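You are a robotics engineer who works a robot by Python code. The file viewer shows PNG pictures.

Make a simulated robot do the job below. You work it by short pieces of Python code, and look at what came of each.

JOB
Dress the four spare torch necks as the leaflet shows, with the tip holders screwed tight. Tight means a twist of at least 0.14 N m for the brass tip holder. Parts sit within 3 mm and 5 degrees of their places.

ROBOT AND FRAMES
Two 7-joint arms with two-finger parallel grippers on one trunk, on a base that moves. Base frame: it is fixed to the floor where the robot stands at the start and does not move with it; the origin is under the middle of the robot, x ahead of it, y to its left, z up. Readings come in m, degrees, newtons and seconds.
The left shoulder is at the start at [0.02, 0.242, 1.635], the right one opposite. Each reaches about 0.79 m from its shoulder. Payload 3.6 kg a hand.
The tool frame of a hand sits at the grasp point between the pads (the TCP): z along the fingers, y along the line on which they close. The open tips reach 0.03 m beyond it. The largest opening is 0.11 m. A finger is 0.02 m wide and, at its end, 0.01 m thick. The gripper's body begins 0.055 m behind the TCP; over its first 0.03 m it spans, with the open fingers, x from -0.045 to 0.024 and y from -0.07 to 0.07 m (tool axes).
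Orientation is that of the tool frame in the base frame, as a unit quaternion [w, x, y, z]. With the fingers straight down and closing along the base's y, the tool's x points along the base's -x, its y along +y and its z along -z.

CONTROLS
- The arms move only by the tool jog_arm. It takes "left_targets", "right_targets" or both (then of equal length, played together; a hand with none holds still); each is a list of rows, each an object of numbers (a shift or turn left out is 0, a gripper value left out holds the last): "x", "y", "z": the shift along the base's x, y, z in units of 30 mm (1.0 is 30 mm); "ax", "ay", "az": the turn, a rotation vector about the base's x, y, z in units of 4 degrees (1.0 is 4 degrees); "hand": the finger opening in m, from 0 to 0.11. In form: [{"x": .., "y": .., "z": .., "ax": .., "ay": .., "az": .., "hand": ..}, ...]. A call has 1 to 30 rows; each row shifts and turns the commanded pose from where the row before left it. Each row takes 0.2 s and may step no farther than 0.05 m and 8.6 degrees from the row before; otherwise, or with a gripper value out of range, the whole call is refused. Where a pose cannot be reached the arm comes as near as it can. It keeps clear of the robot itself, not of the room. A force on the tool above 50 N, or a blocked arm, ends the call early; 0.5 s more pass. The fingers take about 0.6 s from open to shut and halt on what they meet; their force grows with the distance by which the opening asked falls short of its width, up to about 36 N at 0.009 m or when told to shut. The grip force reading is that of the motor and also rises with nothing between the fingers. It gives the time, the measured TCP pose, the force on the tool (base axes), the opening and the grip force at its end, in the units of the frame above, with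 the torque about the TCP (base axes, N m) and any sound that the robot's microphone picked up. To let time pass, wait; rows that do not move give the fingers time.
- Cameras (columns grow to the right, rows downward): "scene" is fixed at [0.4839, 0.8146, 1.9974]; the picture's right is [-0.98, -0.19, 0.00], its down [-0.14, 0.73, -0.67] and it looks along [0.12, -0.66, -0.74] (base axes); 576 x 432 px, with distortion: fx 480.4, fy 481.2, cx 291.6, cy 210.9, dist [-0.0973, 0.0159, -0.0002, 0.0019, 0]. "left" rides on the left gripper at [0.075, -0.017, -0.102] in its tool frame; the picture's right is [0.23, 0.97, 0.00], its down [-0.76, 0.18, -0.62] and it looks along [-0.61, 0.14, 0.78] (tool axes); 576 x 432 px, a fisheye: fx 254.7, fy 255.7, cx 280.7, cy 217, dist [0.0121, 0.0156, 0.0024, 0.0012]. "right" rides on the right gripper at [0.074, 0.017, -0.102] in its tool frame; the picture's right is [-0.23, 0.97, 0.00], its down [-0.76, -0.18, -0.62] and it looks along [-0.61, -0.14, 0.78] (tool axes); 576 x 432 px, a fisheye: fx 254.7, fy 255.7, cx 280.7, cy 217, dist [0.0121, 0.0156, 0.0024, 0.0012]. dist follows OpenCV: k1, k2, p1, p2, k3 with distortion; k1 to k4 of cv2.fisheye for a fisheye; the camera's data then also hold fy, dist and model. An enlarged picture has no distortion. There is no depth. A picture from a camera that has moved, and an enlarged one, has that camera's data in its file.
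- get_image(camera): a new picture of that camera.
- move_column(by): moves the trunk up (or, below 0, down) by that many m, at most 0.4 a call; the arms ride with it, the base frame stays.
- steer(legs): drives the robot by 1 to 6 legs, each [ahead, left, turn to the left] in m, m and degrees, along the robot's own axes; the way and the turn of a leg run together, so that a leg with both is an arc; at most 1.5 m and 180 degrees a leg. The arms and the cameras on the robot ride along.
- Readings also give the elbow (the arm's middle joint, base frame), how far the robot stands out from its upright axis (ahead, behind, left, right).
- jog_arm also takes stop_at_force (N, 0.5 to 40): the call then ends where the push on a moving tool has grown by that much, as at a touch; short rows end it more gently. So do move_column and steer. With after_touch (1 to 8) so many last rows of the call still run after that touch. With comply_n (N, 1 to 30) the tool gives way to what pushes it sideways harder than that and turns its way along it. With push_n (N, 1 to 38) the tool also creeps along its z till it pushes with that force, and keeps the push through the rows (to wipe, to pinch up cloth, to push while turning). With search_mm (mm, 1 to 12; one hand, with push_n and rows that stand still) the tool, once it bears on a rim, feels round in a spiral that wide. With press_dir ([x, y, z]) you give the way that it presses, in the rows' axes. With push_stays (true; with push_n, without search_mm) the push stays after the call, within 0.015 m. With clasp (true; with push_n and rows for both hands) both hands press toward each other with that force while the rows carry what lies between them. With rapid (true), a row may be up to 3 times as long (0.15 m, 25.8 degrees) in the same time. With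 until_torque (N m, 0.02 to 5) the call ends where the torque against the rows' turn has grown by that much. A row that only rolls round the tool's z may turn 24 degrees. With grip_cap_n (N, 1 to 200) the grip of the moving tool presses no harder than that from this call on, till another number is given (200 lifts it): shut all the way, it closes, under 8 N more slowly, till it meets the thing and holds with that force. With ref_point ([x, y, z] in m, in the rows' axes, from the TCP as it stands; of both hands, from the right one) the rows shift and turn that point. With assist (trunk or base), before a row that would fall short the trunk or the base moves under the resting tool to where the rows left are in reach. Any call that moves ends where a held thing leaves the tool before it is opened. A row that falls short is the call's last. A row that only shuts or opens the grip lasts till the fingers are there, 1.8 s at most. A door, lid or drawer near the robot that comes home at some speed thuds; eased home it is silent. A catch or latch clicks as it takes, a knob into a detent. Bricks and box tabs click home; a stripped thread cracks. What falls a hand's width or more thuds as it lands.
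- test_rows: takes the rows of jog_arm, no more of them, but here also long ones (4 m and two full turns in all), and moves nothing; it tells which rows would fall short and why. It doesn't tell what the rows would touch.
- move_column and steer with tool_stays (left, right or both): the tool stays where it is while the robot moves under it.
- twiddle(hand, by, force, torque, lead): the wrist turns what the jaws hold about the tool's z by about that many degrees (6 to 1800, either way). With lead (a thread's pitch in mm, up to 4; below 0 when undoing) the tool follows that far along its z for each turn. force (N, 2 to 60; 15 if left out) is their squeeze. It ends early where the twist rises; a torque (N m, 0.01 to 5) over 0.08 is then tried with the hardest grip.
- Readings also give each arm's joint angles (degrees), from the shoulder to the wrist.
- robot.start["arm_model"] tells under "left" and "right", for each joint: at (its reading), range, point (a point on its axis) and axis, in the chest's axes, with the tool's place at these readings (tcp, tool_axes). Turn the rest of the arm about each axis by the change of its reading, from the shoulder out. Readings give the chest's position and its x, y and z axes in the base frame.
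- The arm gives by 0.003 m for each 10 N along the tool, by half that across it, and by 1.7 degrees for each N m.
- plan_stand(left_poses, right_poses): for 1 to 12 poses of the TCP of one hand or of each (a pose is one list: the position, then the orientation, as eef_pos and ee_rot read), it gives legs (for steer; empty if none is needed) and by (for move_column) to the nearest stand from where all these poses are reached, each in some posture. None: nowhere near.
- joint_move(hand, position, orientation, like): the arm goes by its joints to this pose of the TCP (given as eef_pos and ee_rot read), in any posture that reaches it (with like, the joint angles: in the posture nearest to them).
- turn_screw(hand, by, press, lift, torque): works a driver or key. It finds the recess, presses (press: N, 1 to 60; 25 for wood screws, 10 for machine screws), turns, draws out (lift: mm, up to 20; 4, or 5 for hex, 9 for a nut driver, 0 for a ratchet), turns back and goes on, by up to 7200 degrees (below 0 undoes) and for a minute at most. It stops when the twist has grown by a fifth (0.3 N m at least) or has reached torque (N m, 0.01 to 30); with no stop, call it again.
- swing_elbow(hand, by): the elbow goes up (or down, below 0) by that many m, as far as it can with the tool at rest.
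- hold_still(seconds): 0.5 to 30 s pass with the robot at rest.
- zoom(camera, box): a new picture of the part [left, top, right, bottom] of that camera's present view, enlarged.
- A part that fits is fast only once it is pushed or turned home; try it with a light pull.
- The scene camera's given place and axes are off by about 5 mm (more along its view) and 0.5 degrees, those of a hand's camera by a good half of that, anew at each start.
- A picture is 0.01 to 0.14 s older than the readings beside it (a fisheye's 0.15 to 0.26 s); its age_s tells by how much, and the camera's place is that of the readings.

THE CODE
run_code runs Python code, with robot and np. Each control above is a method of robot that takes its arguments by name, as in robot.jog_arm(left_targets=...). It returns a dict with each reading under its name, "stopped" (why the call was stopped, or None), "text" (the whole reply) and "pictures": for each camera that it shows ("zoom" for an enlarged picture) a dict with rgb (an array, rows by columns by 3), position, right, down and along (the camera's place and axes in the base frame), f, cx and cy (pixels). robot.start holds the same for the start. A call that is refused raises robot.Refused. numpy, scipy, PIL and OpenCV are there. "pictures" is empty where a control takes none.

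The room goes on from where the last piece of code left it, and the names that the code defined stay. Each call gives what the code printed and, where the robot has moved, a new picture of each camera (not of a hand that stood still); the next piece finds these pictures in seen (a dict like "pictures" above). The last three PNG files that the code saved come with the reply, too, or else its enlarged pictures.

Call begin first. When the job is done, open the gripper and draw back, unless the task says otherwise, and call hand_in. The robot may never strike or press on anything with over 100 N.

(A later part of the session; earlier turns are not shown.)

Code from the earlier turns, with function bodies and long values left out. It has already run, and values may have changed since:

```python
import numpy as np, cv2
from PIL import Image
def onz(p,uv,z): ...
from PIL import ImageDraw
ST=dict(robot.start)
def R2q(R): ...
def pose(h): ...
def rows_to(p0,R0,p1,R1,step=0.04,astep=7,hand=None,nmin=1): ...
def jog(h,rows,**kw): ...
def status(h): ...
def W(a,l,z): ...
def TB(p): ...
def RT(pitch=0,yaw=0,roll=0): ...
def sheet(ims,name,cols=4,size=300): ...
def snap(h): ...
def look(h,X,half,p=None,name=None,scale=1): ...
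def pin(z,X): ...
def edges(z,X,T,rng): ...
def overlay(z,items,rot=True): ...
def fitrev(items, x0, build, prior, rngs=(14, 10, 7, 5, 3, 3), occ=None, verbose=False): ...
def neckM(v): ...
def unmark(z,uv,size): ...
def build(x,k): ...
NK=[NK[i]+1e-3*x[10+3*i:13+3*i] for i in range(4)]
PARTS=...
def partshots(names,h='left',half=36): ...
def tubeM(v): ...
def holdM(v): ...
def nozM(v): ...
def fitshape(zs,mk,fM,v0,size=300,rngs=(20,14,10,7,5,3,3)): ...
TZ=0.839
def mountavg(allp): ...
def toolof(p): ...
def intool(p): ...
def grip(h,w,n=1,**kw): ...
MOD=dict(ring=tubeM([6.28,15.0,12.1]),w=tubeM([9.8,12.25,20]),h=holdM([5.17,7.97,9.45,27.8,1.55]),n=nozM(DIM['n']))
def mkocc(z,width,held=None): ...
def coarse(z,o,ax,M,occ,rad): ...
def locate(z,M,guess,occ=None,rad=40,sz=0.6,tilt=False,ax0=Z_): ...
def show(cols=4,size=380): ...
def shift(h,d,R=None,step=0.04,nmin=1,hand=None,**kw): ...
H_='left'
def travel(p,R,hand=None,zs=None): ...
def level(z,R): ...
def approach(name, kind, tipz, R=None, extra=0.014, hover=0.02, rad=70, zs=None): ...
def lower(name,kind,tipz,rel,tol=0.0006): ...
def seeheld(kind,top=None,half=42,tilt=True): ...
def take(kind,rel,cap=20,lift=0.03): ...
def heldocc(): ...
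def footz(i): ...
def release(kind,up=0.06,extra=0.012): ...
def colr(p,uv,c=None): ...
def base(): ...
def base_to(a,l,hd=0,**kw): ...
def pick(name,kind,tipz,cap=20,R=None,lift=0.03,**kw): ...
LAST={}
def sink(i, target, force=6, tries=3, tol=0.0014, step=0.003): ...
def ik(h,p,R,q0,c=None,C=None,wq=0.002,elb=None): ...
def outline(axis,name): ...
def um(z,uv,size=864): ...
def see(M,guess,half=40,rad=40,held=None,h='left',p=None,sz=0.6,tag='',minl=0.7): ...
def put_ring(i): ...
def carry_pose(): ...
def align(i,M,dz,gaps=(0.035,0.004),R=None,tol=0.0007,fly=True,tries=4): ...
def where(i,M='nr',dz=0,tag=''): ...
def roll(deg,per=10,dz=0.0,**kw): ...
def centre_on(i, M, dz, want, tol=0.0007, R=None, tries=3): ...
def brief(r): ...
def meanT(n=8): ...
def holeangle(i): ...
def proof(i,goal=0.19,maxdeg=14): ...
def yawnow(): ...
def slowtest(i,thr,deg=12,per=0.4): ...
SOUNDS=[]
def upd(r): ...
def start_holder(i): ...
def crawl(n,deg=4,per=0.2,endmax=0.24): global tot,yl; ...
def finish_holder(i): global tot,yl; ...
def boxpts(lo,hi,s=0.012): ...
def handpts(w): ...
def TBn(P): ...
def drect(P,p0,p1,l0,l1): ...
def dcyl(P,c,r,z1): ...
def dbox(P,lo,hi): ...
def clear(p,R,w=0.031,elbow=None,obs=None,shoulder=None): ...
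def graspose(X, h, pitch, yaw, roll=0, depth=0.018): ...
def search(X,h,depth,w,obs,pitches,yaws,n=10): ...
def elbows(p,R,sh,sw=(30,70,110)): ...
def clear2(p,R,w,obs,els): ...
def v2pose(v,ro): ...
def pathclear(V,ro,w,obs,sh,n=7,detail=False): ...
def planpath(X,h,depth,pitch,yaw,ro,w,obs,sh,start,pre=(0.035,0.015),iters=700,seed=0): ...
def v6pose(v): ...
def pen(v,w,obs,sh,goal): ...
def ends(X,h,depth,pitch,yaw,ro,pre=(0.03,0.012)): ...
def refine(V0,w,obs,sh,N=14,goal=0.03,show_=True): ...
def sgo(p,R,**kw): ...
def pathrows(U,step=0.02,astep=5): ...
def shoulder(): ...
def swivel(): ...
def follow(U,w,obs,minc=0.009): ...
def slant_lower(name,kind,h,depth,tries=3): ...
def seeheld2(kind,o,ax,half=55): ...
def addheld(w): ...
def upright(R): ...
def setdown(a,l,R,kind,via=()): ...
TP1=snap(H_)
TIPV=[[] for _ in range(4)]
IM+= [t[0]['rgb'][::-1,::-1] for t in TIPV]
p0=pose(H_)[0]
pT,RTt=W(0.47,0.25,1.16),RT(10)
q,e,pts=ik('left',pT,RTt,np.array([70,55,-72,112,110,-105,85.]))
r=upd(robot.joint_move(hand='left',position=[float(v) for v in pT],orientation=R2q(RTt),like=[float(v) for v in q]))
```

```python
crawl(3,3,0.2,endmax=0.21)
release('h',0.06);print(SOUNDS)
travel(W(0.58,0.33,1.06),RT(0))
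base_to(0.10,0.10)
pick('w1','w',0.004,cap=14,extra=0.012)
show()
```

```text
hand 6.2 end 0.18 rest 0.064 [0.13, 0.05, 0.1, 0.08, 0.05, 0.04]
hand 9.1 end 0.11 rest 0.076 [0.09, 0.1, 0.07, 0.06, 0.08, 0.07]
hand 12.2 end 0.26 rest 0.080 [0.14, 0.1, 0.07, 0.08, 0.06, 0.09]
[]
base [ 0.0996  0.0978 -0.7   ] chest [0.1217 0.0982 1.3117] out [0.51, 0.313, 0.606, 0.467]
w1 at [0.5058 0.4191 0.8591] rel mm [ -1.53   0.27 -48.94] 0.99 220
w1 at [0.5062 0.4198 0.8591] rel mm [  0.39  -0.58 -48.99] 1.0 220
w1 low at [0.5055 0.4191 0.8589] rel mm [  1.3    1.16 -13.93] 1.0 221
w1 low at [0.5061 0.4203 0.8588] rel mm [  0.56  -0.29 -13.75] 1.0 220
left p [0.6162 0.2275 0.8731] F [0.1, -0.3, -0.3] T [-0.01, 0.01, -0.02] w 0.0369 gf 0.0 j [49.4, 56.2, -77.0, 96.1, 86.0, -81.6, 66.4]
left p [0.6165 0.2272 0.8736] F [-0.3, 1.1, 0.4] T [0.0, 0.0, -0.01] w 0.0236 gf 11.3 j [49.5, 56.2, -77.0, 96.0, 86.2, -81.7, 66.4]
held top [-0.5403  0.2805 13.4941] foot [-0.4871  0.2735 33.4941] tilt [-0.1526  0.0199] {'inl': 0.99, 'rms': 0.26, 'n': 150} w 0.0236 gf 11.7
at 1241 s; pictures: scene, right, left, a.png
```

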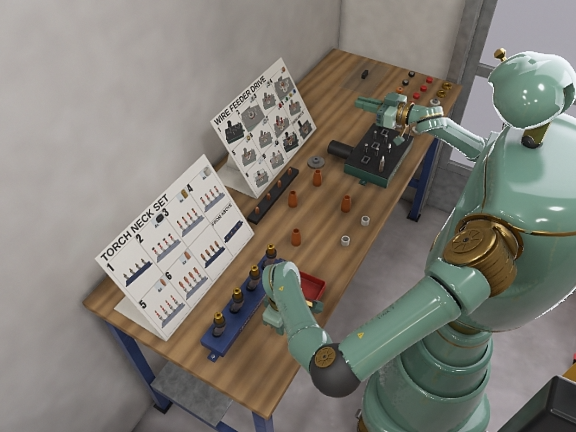

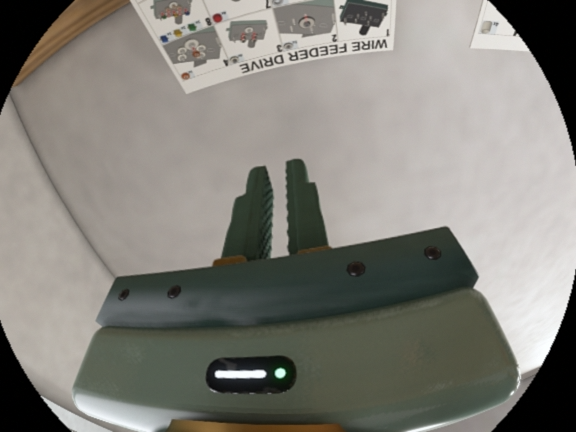

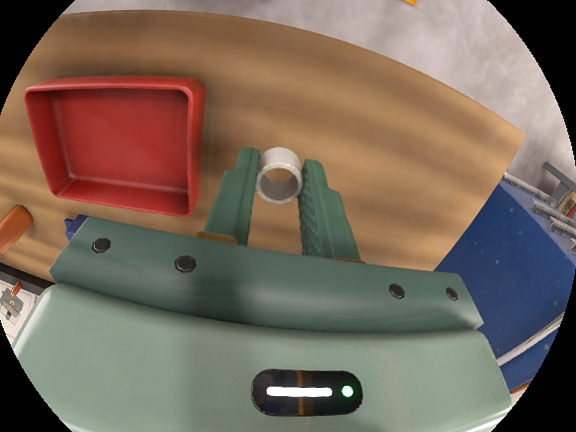

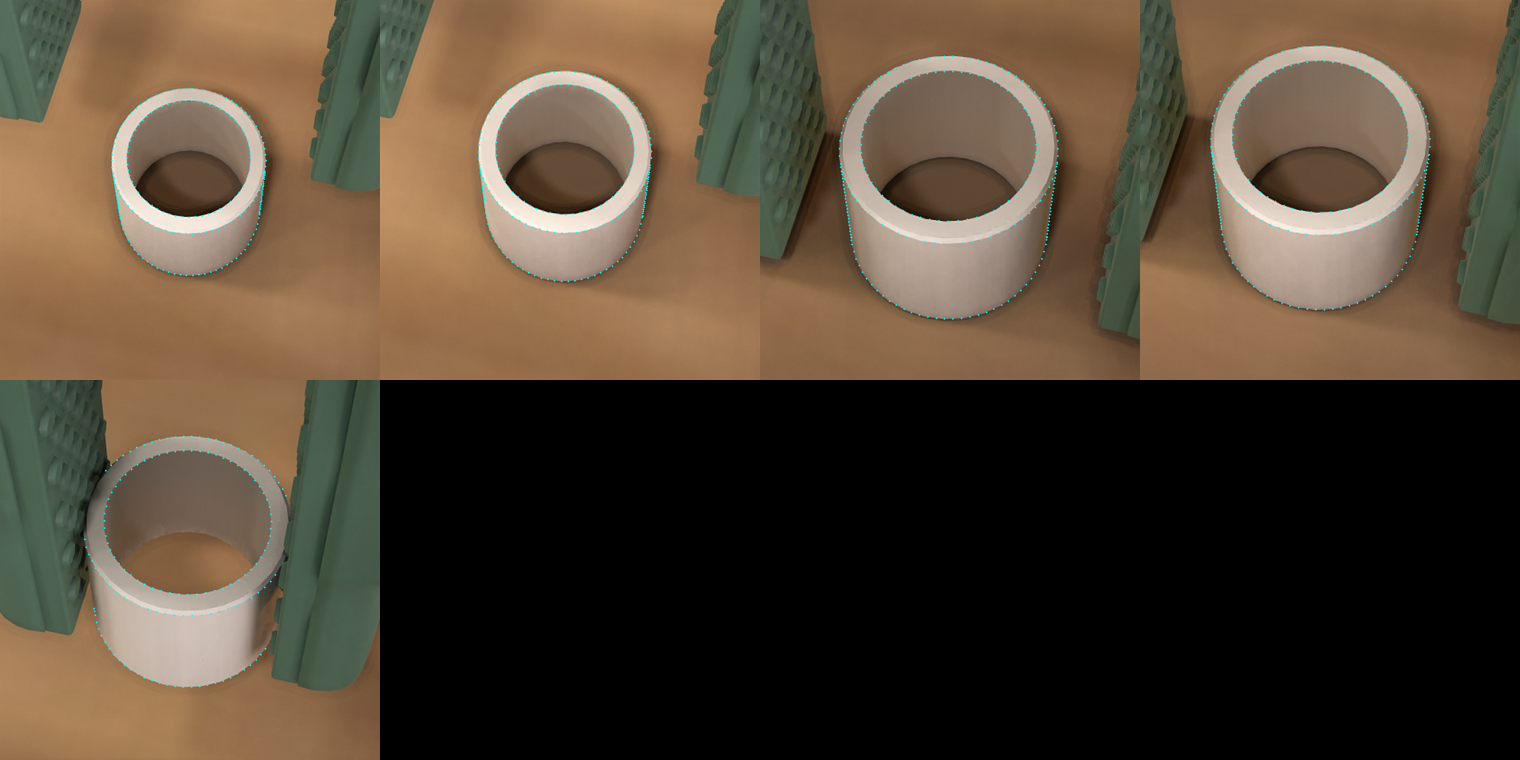

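```python
SAFE=1.075;HZ=0.0158
MOD['hR']=dict(prof=[(4.37,-0.8),(5.17,0),(7.97,0),(9.45,-1.55),(9.45,-27.7),(14.6,-27.7),(15,-28.1),(15,-39.4),(14.6,-39.8),(4.37,-39.8)],circ=[1,2,3,6,7],sil=[3,6])
MOD['wtop']=dict(prof=[(9.8,0),(11.85,0),(12.25,-0.4),(12.25,-20),(9.8,-20)],circ=[2],sil=[2])
def put_sleeve(i):
    gap=align(i,MOD['hR'],HZ,gaps=(0.03,0.004))
    shift(H_,LAST['d']+[0,0,-gap-0.004],step=0.002,stop_at_force=5)
    f=sink(i,-0.012,force=5)
    if f>-0.0105: show();raise RuntimeError('not down')
    release('w',0.05)
    X,rel,z=see(MOD['wtop'],NK[i]+[0,0,0.008],rad=20,sz=1.5,tag='sleeve on %d'%i);print(TB(X-NK[i])*1e3)
carry_pose();base_to(0.19,0.10)
put_sleeve(0);show()
```

```text
goto err 0.0045 0.47 []
base [ 0.1918  0.0971 -0.8   ] chest [0.2134 0.1008 1.3111] out [0.511, 0.31, 0.495, 0.468]
neck0 at [0.629  0.5174 0.9782] rel mm [  1.55   0.86 -66.09] 0.63 284
    off mm [ 1.09  0.55 -2.6 ] tilt [ 0.2  -0.05]
neck0 at [0.6278 0.5179 0.9781] rel mm [ -0.59   1.42 -35.03] 0.77 155
    off mm [-1.08  1.13  2.46] tilt [ 0.14 -0.01]
neck0 at [0.6273 0.5163 0.978 ] rel mm [  0.32   0.78 -37.76] 0.76 156
    off mm [-0.13  0.53 -0.26] tilt [0.23 0.06]
foot vs stud top mm [ 0.8711  1.0377 13.8904] F [-0.7214 -0.3601  0.2   ]
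STOPPED: stopped in row 10 (left hand): the force on the tool changed by as much as was asked; the commanded pose now lies on the row's line, as far along as the tool got
foot vs stud top mm [  1.3217   1.1339 -12.3671] F [-0.5155  0.5606  1.3   ]
sleeve on 0 at [0.628  0.5168 0.9711] rel mm [  0.88  -0.04 -63.11] 0.98 124
[0.4796 0.5017 8.092 ]
at 1259 s; pictures: scene, right, left, a.png
```

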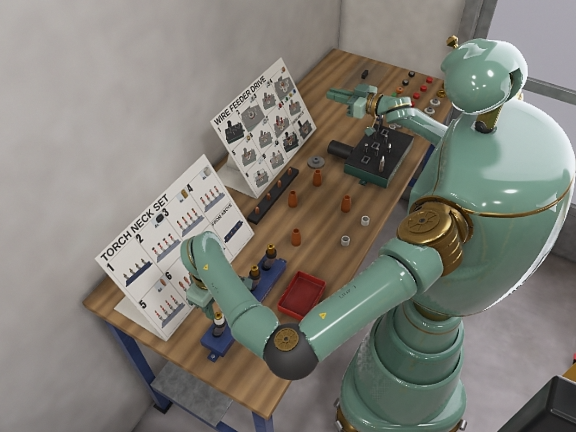

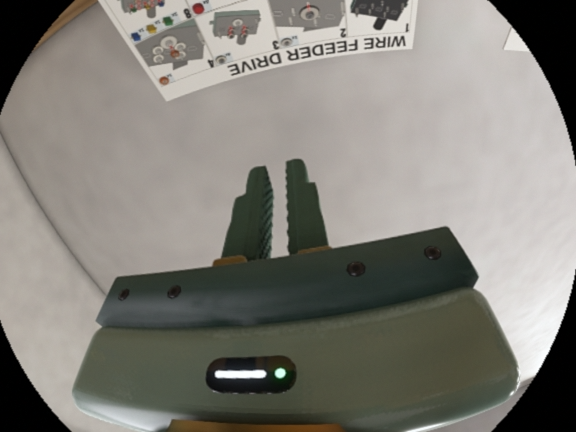

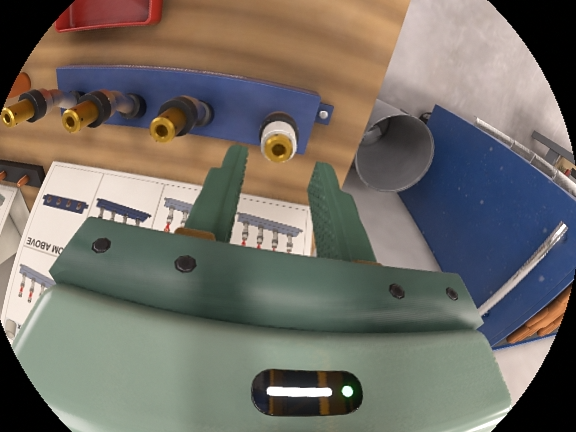

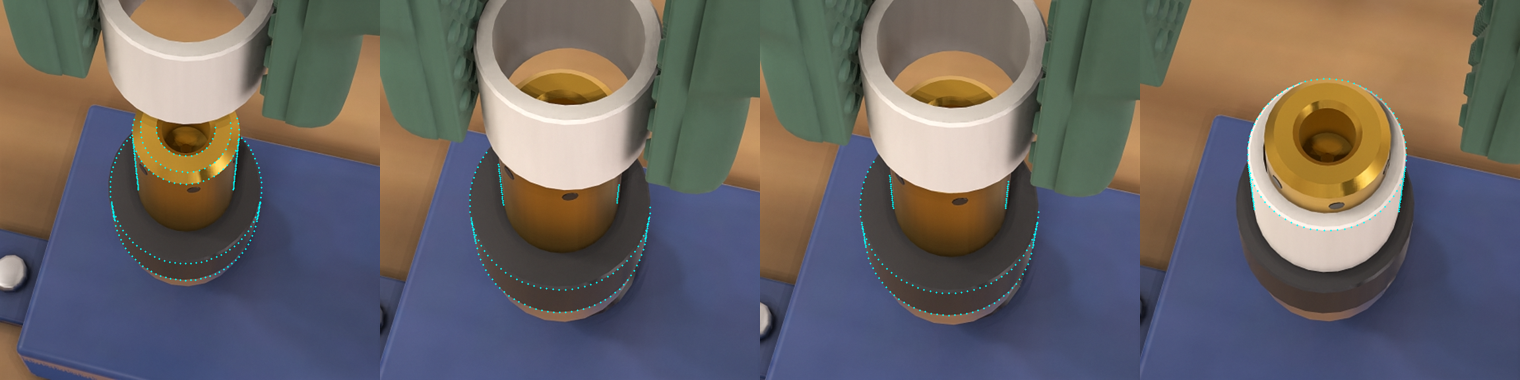

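```python
for name,i,bl in(('w2',1,-0.08),('w3',2,-0.15)):
    PARTS[name][2]=TZ+0.020
    carry_pose();base_to(0.11,bl)
    pick(name,'w',0.004,cap=14,extra=0.012,hover=0.035)
    carry_pose();base_to(0.19,0.06)
    put_sleeve(i)
    keep=IM[-3:] if i==1 else keep+IM[-3:]
    IM.clear()
IM[:]=keep;show(3)
```

```text
goto err 0.0034 0.13 []
base [ 0.1073 -0.0812 -1.    ] chest [ 0.1308 -0.0825  1.3114] out [0.51, 0.281, 0.494, 0.467]
w2 at [0.4992 0.067  0.8586] rel mm [ -0.47   0.9  -65.23] 0.99 220
w2 at [0.4992 0.0667 0.8583] rel mm [  0.4   -0.37 -64.71] 0.99 220
w2 low at [0.4986 0.0669 0.8589] rel mm [  0.85   0.17 -13.44] 0.99 220
w2 low at [0.4984 0.0677 0.8589] rel mm [ -0.46  -0.39 -14.29] 1.0 220
left p [ 0.4922 -0.1021  0.8736] F [0.1, -0.2, -0.9] T [-0.01, 0.01, -0.03] w 0.0365 gf 0.0 j [53.9, 35.6, -84.7, 99.2, 83.0, -92.8, 94.5]
left p [ 0.4923 -0.1022  0.8736] F [-1.3, 0.0, 1.8] T [0.02, 0.01, 0.0] w 0.0234 gf 13.6 j [53.9, 35.6, -84.6, 99.1, 83.1, -92.8, 94.4]
held top [ 0.4813  0.253  14.2507] foot [ 0.4544  0.2819 34.2507] tilt [ 0.077  -0.0829] {'inl': 0.98, 'rms': 0.29, 'n': 149} w 0.0234 gf 14.2
base [ 0.1899  0.0542 -1.1   ] chest [0.2152 0.06   1.3116] out [0.511, 0.313, 0.499, 0.467]
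neck1 at [0.6288 0.4364 0.9788] rel mm [ -1.89   2.03 -65.  ] 0.94 289
    off mm [-1.3   1.86 -0.76] tilt [0.15 0.11]
neck1 at [0.6284 0.4368 0.9772] rel mm [ -0.23  -0.2  -36.79] 0.88 147
    off mm [ 0.22 -0.51  1.46] tilt [-0.07 -0.12]
foot vs stud top mm [-0.0608  1.1448 14.8796] F [ 1.7523 -0.7612  3.4   ]
STOPPED: stopped in row 3 (left hand): the force on the tool changed by as much as was asked; the commanded pose now lies on the row's line, as far along as the tool got
foot vs stud top mm [ 0.2678  0.661  13.0032] F [ 0.1648 -2.2744 -0.7   ]
STOPPED: stopped in row 5 (left hand): the force on the tool changed by as much as was asked; the commanded pose now lies on the row's line, as far along as the tool got
foot vs stud top mm [0.1444 0.6891 5.0849] F [ 0.6245 -3.2787 -2.3   ]
STOPPED: stopped in row 2 (left hand): the force on the tool changed by as much as was asked; the commanded pose now lies on the row's line, as far along as the tool got
foot vs stud top mm [0.1857 0.6098 4.74  ] F [ 0.2924 -2.3355  0.7   ]
Traceback (most recent call last):
  File "code87", line 7, in <module>
    put_sleeve(i)
    ~~~~~~~~~~^^^
  File "code86", line 9, in put_sleeve
    if f>-0.0105: show();raise RuntimeError('not down')
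                         ^^^^^^^^^^^^^^^^^^^^^^^^^^^^^^
RuntimeError: not down
at 1289 s; pictures: scene, right, left, a.png
```

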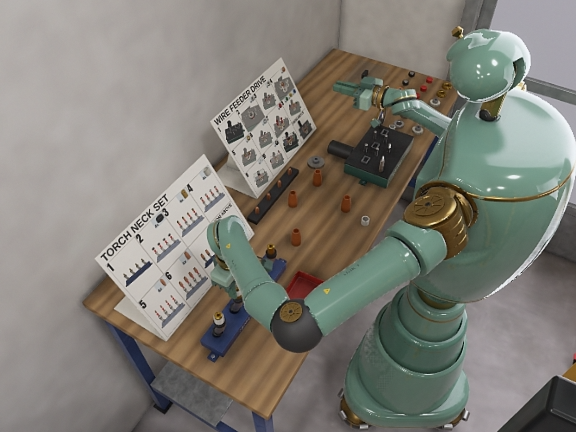

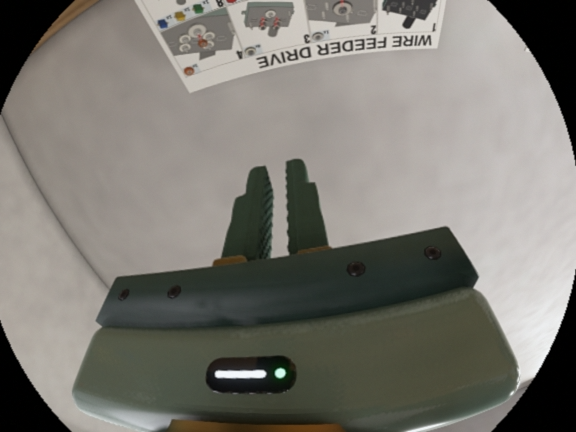

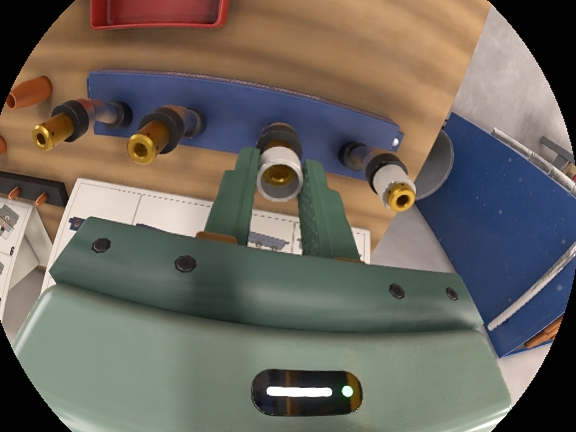

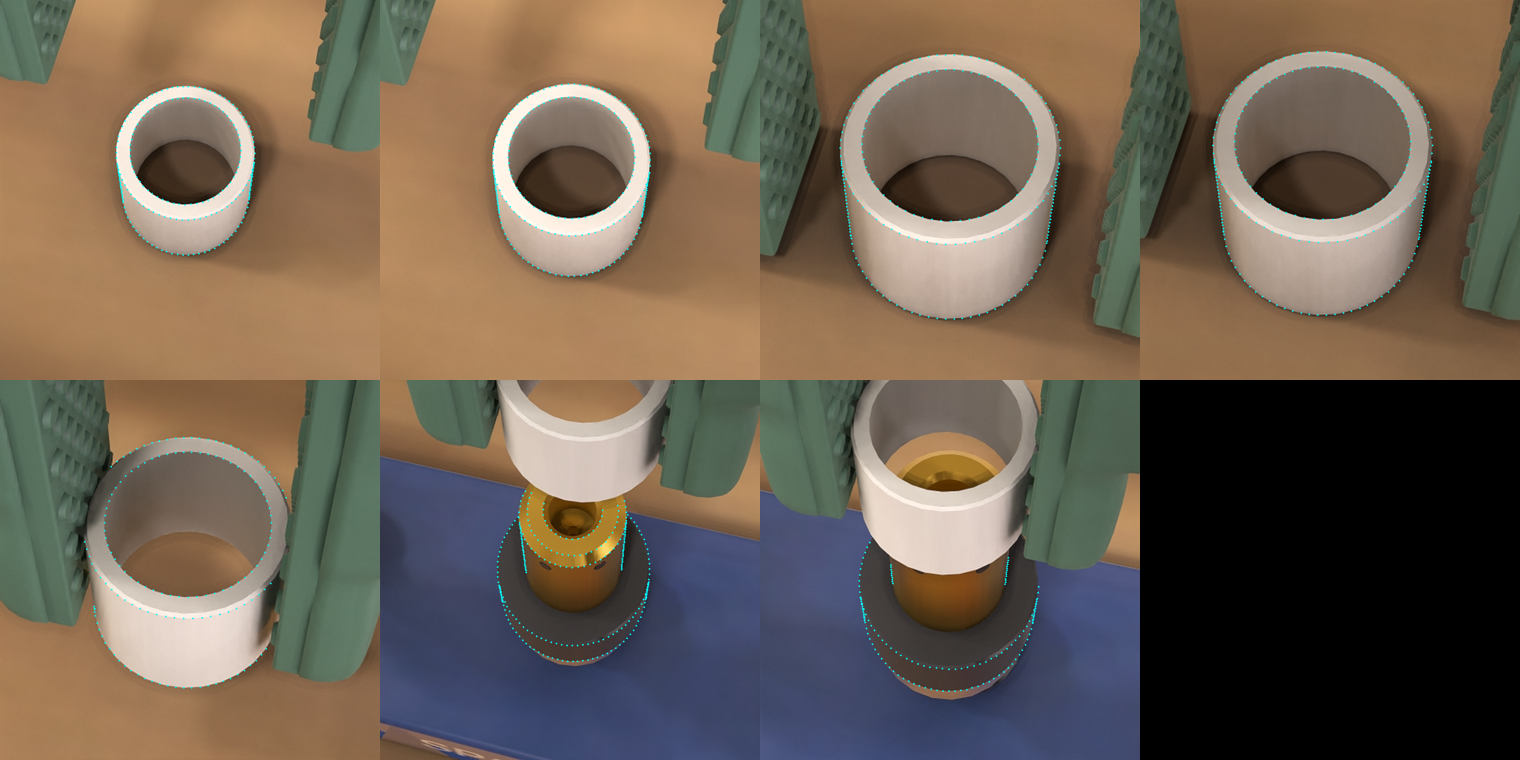

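```python
def meanF(s=0.8):
    r=upd(robot.hold_still(seconds=s));return np.array(r[H_+'_mean force'])
def sink(i,target,force=6,tries=5,tol=0.0014,step=0.003):
    f=footz(i);stuck=0
    for k in range(tries):
        F=meanF()*[1,1,0];lat=F*0.00022 if np.linalg.norm(F)>1.0 else F*0
        rows=rows_to(np.zeros(3),np.eye(3),lat+[0,0,-0.001],np.eye(3),1)+rows_to(np.zeros(3),np.eye(3),[0,0,target-f-0.002],np.eye(3),step)
        r=jog(H_,rows,stop_at_force=force);f0=f;f=footz(i)
        if f<target+tol: break
        stuck=stuck+1 if f>f0-0.0008 else 0
        if stuck>=2: break
    return f
seeheld('w')
f=sink(1,-0.012,force=6);seeheld('w')
if f<-0.0105:
    release('w',0.05)
    X,rel,z=see(MOD['wtop'],NK[1]+[0,0,0.008],rad=20,sz=1.5,tag='sleeve on 1');print(TB(X-NK[1])*1e3)
show()
```

```text
held top [ 0.1875  0.549  14.7198] foot [-0.7666  0.231  34.6945] tilt [2.7333 0.911 ] {'inl': 0.74, 'rms': 0.47, 'n': 168} w 0.0234 gf 13.4
foot vs stud top mm [1.3826 0.5907 4.2911] F [ 1.302 -2.192  1.2  ]
STOPPED: stopped in row 4 (left hand): the force on the tool changed by as much as was asked; the commanded pose now lies on the row's line, as far along as the tool got
foot vs stud top mm [1.1507 0.5674 3.4968] F [-0.2444 -0.5102 -2.2   ]
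STOPPED: stopped in row 3 (left hand): the force on the tool changed by as much as was asked; the commanded pose now lies on the row's line, as far along as the tool got
foot vs stud top mm [1.8167 0.1917 1.8699] F [-0.7706  0.6828 -0.1   ]
STOPPED: stopped in row 3 (left hand): the force on the tool changed by as much as was asked; the commanded pose now lies on the row's line, as far along as the tool got
foot vs stud top mm [ 2.0383 -0.3408  1.6519] F [ 1.177   1.4747 -1.    ]
STOPPED: stopped in row 4 (left hand): the force on the tool changed by as much as was asked; the commanded pose now lies on the row's line, as far along as the tool got
foot vs stud top mm [2.175  0.544  1.2969] F [ 0.0213 -1.2647 -1.3   ]
held top [-0.1549  0.4367 14.4744] foot [-0.3807  0.3115 34.4727] tilt [0.6469 0.3588] {'inl': 0.77, 'rms': 0.44, 'n': 147} w 0.0232 gf 13.4
at 1298 s; pictures: scene, left, a.png
```

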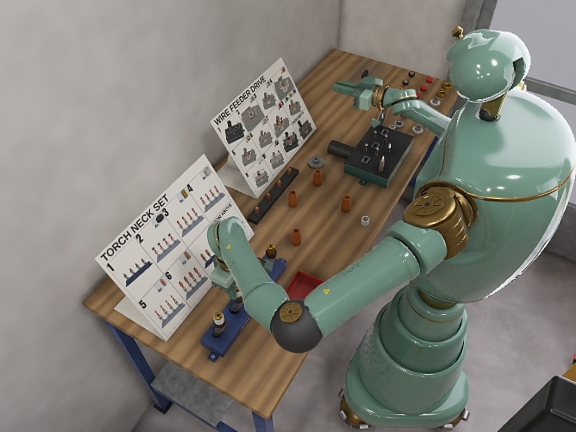

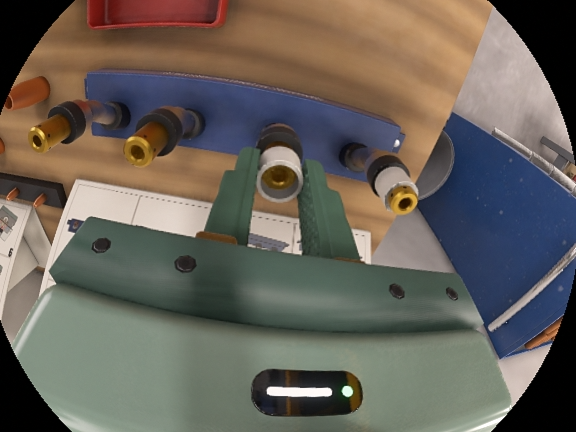

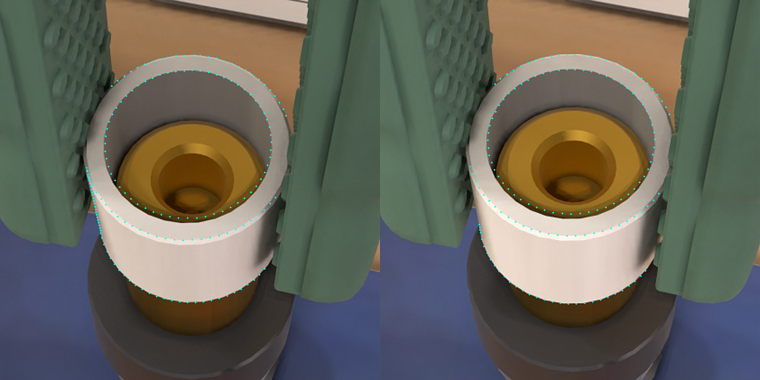

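```python
grip(H_,0.033,3);upd(robot.hold_still(seconds=1))
z=look(H_,NK[1]+[0,0,0.005],45,None,'b.png',1.2)
```

```text
at 1300 s; pictures: scene, left, b.png
```

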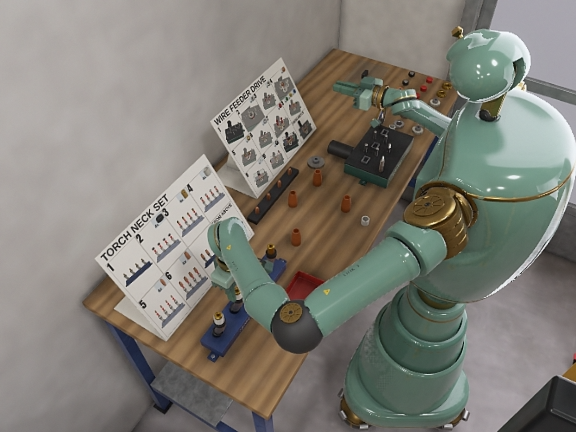

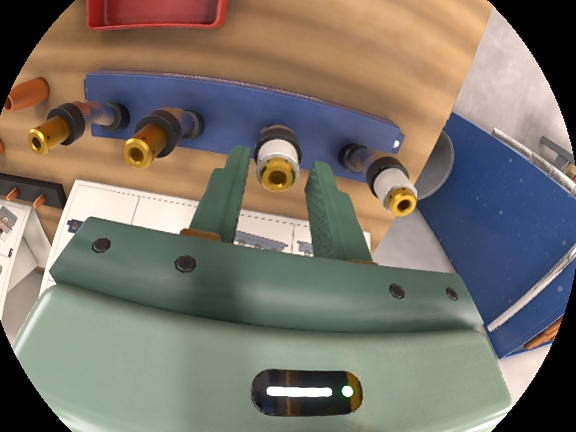

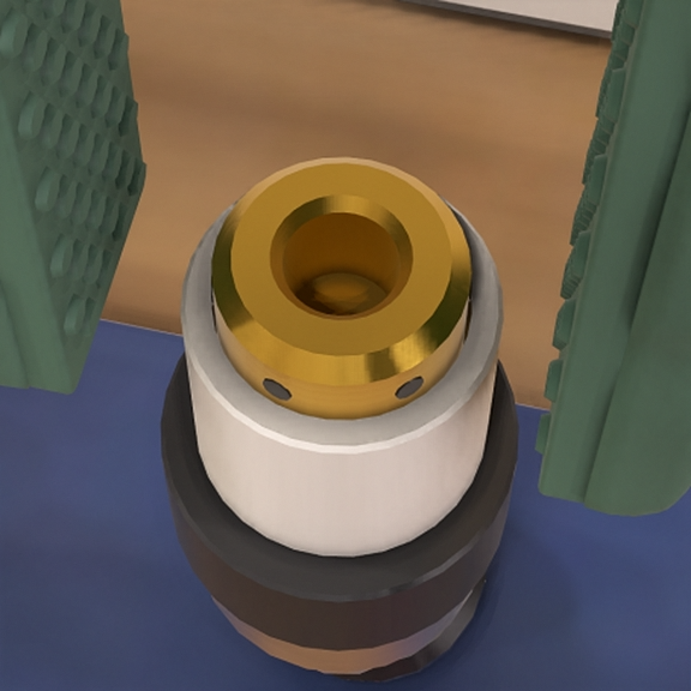

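```python
shift(H_,[0,0,0.04],step=0.015)
X,rel,z=see(MOD['wtop'],NK[1]+[0,0,0.008],rad=20,sz=1.5,tag='sleeve on 1');print(TB(X-NK[1])*1e3)
def put_sleeve(i):
    gap=align(i,MOD['hR'],HZ,gaps=(0.03,0.004),tol=0.0005,tries=5)
    shift(H_,LAST['d']+[0,0,-gap-0.004],step=0.002,stop_at_force=5)
    f=sink(i,-0.012,force=6,tries=3)
    if f>0.006: show();raise RuntimeError('not down')
    release('w',0.05)
    X,rel,z=see(MOD['wtop'],NK[i]+[0,0,0.008],rad=20,sz=1.5,tag='sleeve on %d'%i);print(TB(X-NK[i])*1e3)
PARTS['w3'][2]=TZ+0.020
carry_pose();base_to(0.11,-0.15)
pick('w3','w',0.003,cap=20,extra=0.012,hover=0.045)
carry_pose();base_to(0.19,0.03)
put_sleeve(2)
IM[:]=IM[:1]+IM[-3:];show()
```

```text
sleeve on 1 at [0.6275 0.4383 0.97  ] rel mm [  1.04   0.74 -67.33] 0.98 124
[-0.042   1.7595  6.8097]
goto err 0.0040 0.13 []
base [ 0.1126 -0.1482 -1.2   ] chest [ 0.1346 -0.1488  1.311 ] out [0.51, 0.291, 0.496, 0.468]
w3 at [ 0.4781 -0.0369  0.8582] rel mm [  1.39   3.53 -75.36] 1.0 220
w3 at [ 0.4786 -0.035   0.8581] rel mm [ -0.73  -1.14 -75.67] 0.99 220
w3 low at [ 0.4778 -0.036   0.8595] rel mm [ -0.16  -0.92 -12.52] 0.99 220
w3 low at [ 0.479  -0.0368  0.8592] rel mm [  0.37   0.51 -13.03] 1.0 221
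left p [ 0.4402 -0.1928  0.8721] F [0.2, -0.7, 0.0] T [0.03, 0.0, 0.0] w 0.0364 gf 0.0 j [56.2, 31.6, -90.5, 101.8, 82.1, -92.8, 103.1]
left p [ 0.4393 -0.1934  0.8711] F [-0.2, -0.3, 0.0] T [-0.01, 0.02, -0.01] w 0.0231 gf 17.5 j [56.2, 31.6, -90.5, 101.7, 82.1, -92.7, 103.0]
held top [ 0.2702  0.2648 12.4593] foot [ 0.2519  0.2828 32.4593] tilt [ 0.0525 -0.0515] {'inl': 0.95, 'rms': 0.28, 'n': 142} w 0.0231 gf 17.4
base [ 0.1892  0.0274 -1.1   ] chest [0.2107 0.0293 1.3113] out [0.51, 0.322, 0.501, 0.467]
neck2 at [0.6287 0.3569 0.9786] rel mm [  2.03  -1.24 -63.73] 0.64 272
    off mm [ 2.37 -1.46 -1.27] tilt [0.11 0.06]
neck2 at [0.6284 0.3571 0.9791] rel mm [ -1.4    0.51 -37.28] 0.78 170
    off mm [-1.    0.32 -0.82] tilt [0.22 0.1 ]
neck2 at [0.6295 0.3564 0.978 ] rel mm [ -0.83   0.09 -35.99] 0.82 154
    off mm [-0.41 -0.12  0.47] tilt [0.23 0.07]
STOPPED: stopped in row 4 (left hand): the force on the tool changed by as much as was asked; the commanded pose now lies on the row's line, as far along as the tool got
foot vs stud top mm [ 1.8107 -0.2249 14.0744] F [-0.5819  0.7493  2.1   ]
STOPPED: stopped in row 4 (left hand): the force on the tool changed by as much as was asked; the commanded pose now lies on the row's line, as far along as the tool got
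foot vs stud top mm [ 0.6281  0.614  13.0835] F [-1.3976  0.356  -1.    ]
foot vs stud top mm [  1.2122   1.1824 -12.3656] F [-0.0266  1.5809  5.1   ]
sleeve on 2 at [0.6287 0.358  0.9717] rel mm [  0.95   0.25 -60.54] 0.98 124
[1.1682 1.1033 8.457 ]
at 1338 s; pictures: scene, right, left, a.png
```

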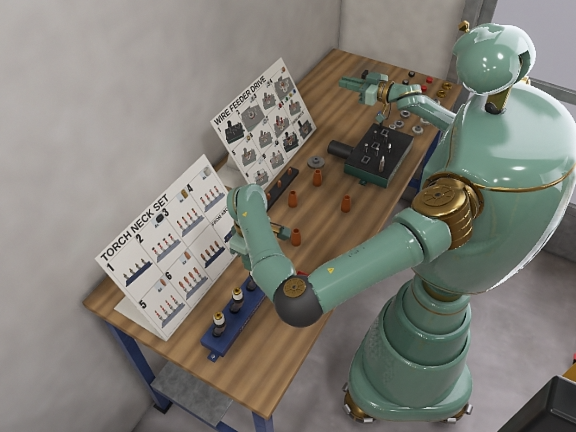

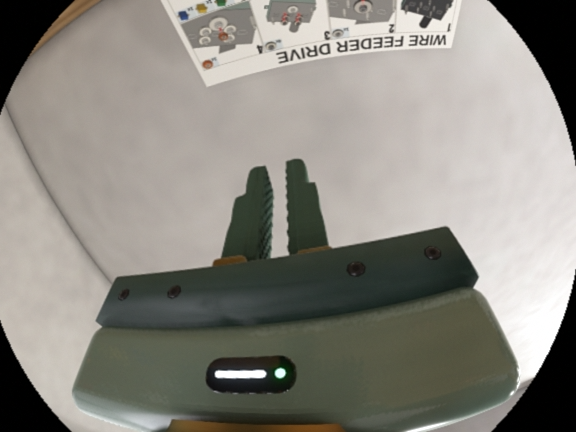

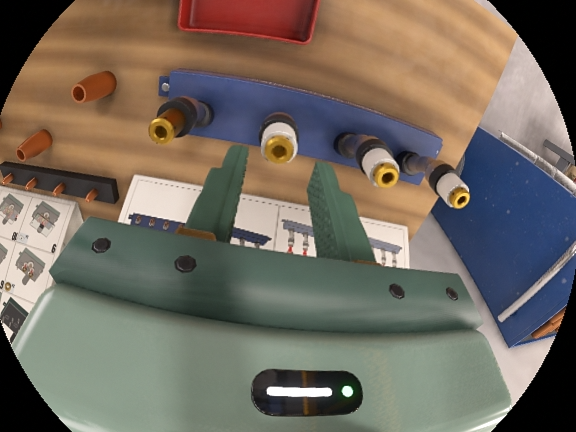

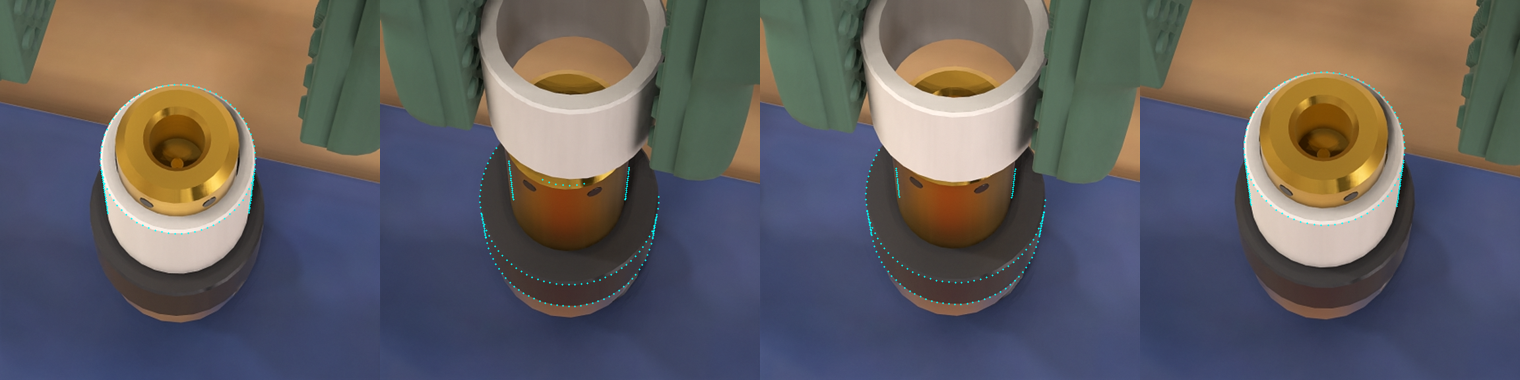

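```python
carry_pose();base_to(0.17,-0.44)
Rw=RT(0,-90)
rel=approach('w4','w',0.004,R=Rw,extra=0.011,hover=0.045)
status(H_)
p=snap(H_);zz=look(H_,PARTS['w4'],80,p)
I=Image.fromarray(zz['rgb']);d=ImageDraw.Draw(I);g=ST['left_grip_width']/2
for s in(1,-1):
    c=[pin(zz,PARTS['w4']*[1,1,0]+[0,0,TZ+0.006]+Rw@[x_,s*y_,0]) for x_,y_ in((-0.011,g),(0.011,g),(0.011,g+0.013),(-0.011,g+0.013),(-0.011,g))]
    d.line([tuple(x) for x in c],fill='red')
I.rotate(180).resize((800,800),Image.BICUBIC).save('b.png');show()
```

```text
base [ 0.1679 -0.4289 -1.    ] chest [ 0.1926 -0.4285  1.3113] out [0.511, 0.322, 0.497, 0.467]
w4 at [ 0.5781 -0.5087  0.8598] rel mm [ -0.89  -1.48 -76.95] 0.98 221
w4 at [ 0.5788 -0.5091  0.859 ] rel mm [  0.03  -0.4  -76.52] 0.98 221
left p [ 0.3772 -0.6718  0.9349] F [-0.3, -0.1, -0.4] T [-0.03, 0.0, -0.01] w 0.0366 gf 0.0 j [58.7, -3.7, -78.9, 72.2, 88.6, -110.3, 18.7]
at 1350 s; pictures: scene, right, left, b.png, a.png
```

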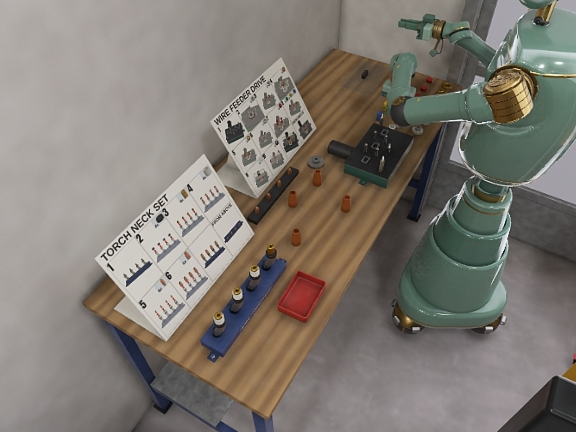

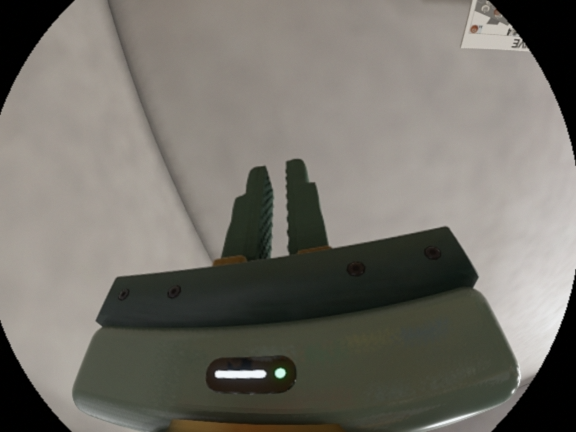

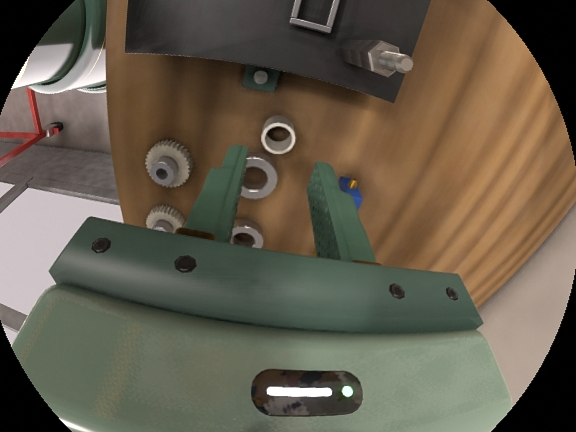

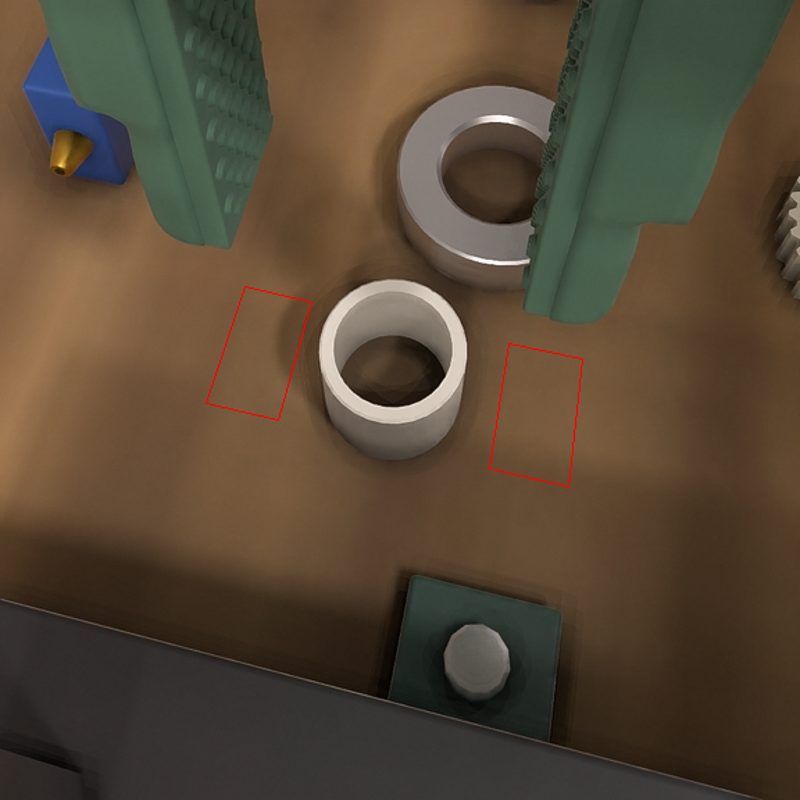

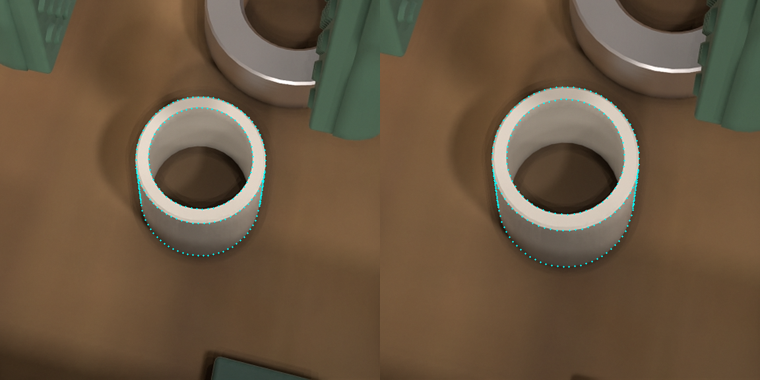

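```python
rel=lower('w4','w',0.004,rel,tol=0.0008)
assert np.linalg.norm(rel[:2])<0.002
take('w',rel,cap=20,lift=0.04)
carry_pose();base_to(0.18,-0.02)
put_sleeve(3)
IM[:]=IM[-6:];show(3)
```

```text
w4 low at [ 0.5781 -0.5099  0.858 ] rel mm [ -0.25   0.68 -13.68] 0.98 221
left p [ 0.3752 -0.6742  0.873 ] F [0.0, 0.6, 0.0] T [-0.02, 0.03, -0.05] w 0.0366 gf 0.0 j [53.7, -6.5, -80.6, 61.6, 79.1, -99.2, 8.7]
left p [ 0.377  -0.6733  0.8727] F [-0.3, -0.1, 0.3] T [0.02, -0.01, 0.01] w 0.0232 gf 17.6 j [53.7, -6.4, -80.5, 61.6, 79.2, -99.3, 8.7]
held top [ 0.3158  0.3371 12.949 ] foot [ 0.3097  0.2141 32.9487] tilt [0.0175 0.3525] {'inl': 0.95, 'rms': 0.32, 'n': 144} w 0.0232 gf 17.6
base [ 0.187  -0.0163 -1.1   ] chest [ 0.2049 -0.0154  1.3125] out [0.51, 0.322, 0.499, 0.467]
neck3 at [0.6266 0.2763 0.9793] rel mm [ -1.58   0.22 -60.5 ] 0.86 282
    off mm [-1.    0.09  2.45] tilt [0.45 0.5 ]
neck3 at [0.6279 0.276  0.9776] rel mm [  0.57   2.75 -37.87] 0.95 150
    off mm [ 0.87  2.45 -0.92] tilt [-0.02  0.21]
neck3 at [0.6281 0.2771 0.9783] rel mm [  0.26   0.36 -37.35] 0.93 150
    off mm [ 0.59  0.08 -0.41] tilt [0.01 0.24]
neck3 at [0.6282 0.2771 0.9783] rel mm [ -0.07   0.4  -36.94] 0.92 150
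    off mm [0.25 0.12 0.  ] tilt [0.01 0.24]
STOPPED: stopped in row 5 (left hand): the force on the tool changed by as much as was asked; the commanded pose now lies on the row's line, as far along as the tool got
foot vs stud top mm [ 1.3955 -1.0565 13.24  ] F [-1.7031 -0.2817  1.4   ]
STOPPED: stopped in row 3 (left hand): the force on the tool changed by as much as was asked; the commanded pose now lies on the row's line, as far along as the tool got
foot vs stud top mm [ 1.6036 -0.5703 13.1665] F [-1.553   0.1952  0.5   ]
foot vs stud top mm [  0.0487  -0.4728 -12.181 ] F [ 3.4329 -1.0175  2.8   ]
sleeve on 3 at [0.6275 0.2771 0.9702] rel mm [ -0.47  -0.06 -61.11] 0.92 124
[-0.0192 -0.024   6.8023]
at 1380 s; pictures: scene, right, left, a.png
```

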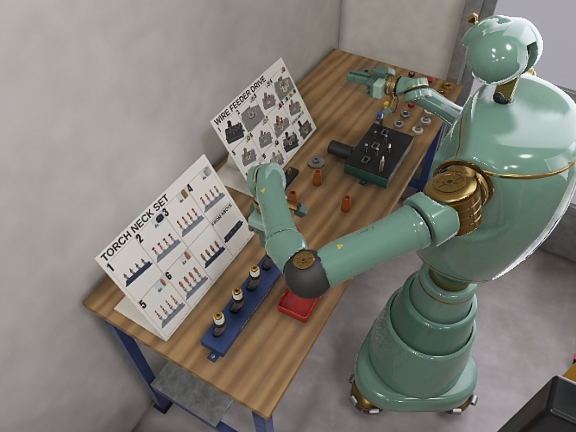

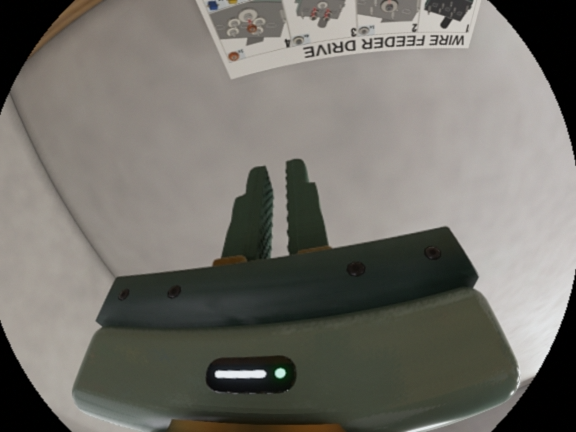

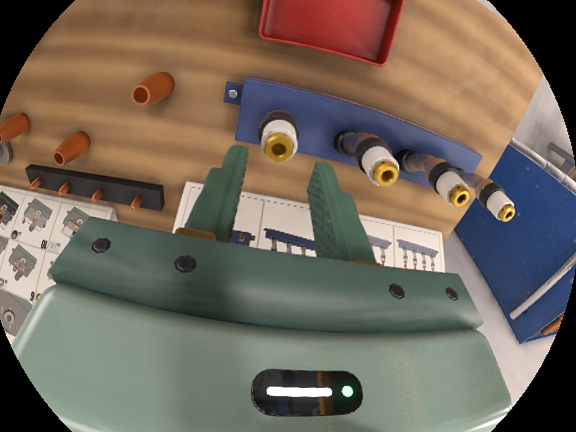

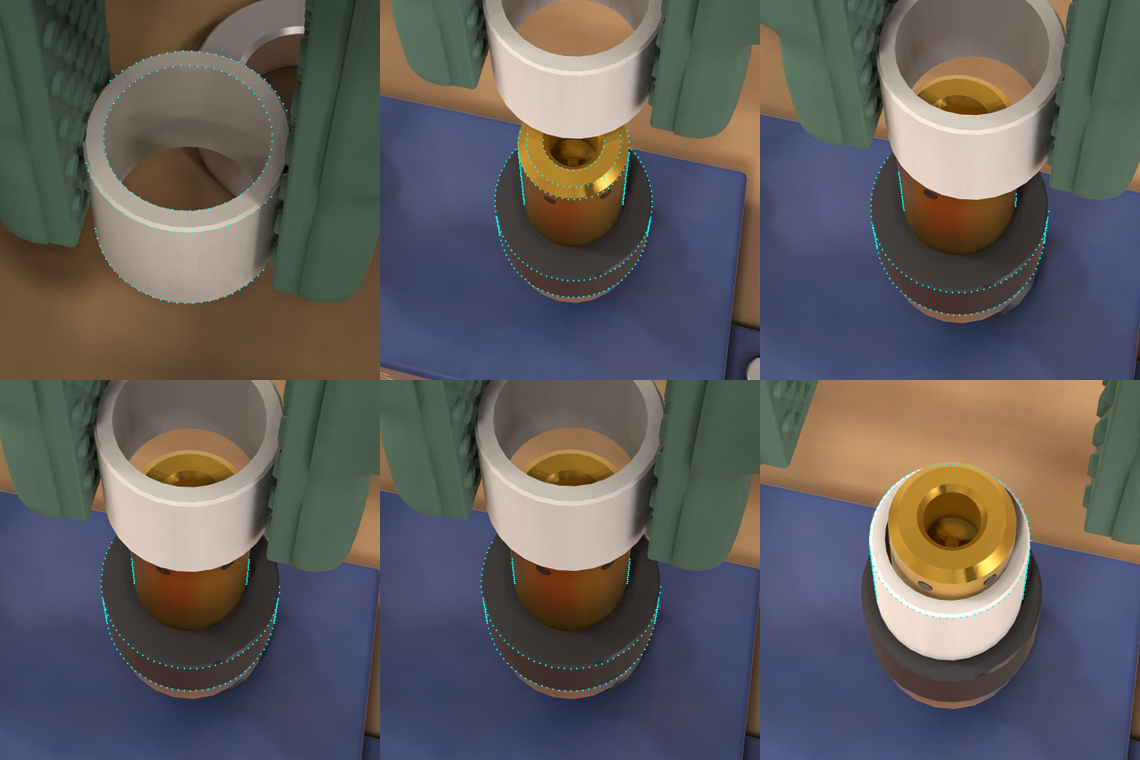

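```python
carry_pose();base_to(0.26,-0.14)
TG=[onz(TP1,uv,0.868) for uv in[(211,57),(281,93),(352,138),(412,182)]]
print([TB(t) for t in TG])
for pp,pi in(((0.77,0.03,0.97),8),((0.735,0.075,0.96),32)):
    travel(W(*pp),RT(pi),hand=0.06)
    upd(robot.hold_still(seconds=0.5));p=snap(H_)
    for k in range(4): TIPV[k].append(look(H_,TG[k],25,p))
sheet([t[j]['rgb'][::-1,::-1] for j in range(3) for t in TIPV],'a.png',4,360)
```

```text
base [ 0.2576 -0.1375 -0.8   ] chest [ 0.2797 -0.1403  1.3128] out [0.511, 0.307, 0.495, 0.468]
[array([0.79  , 0.1122, 0.868 ]), array([0.7903, 0.0422, 0.868 ]), array([ 0.7898, -0.0283,  0.868 ]), array([ 0.7901, -0.0984,  0.868 ])]
at 1391 s; pictures: scene, right, left, a.png
```

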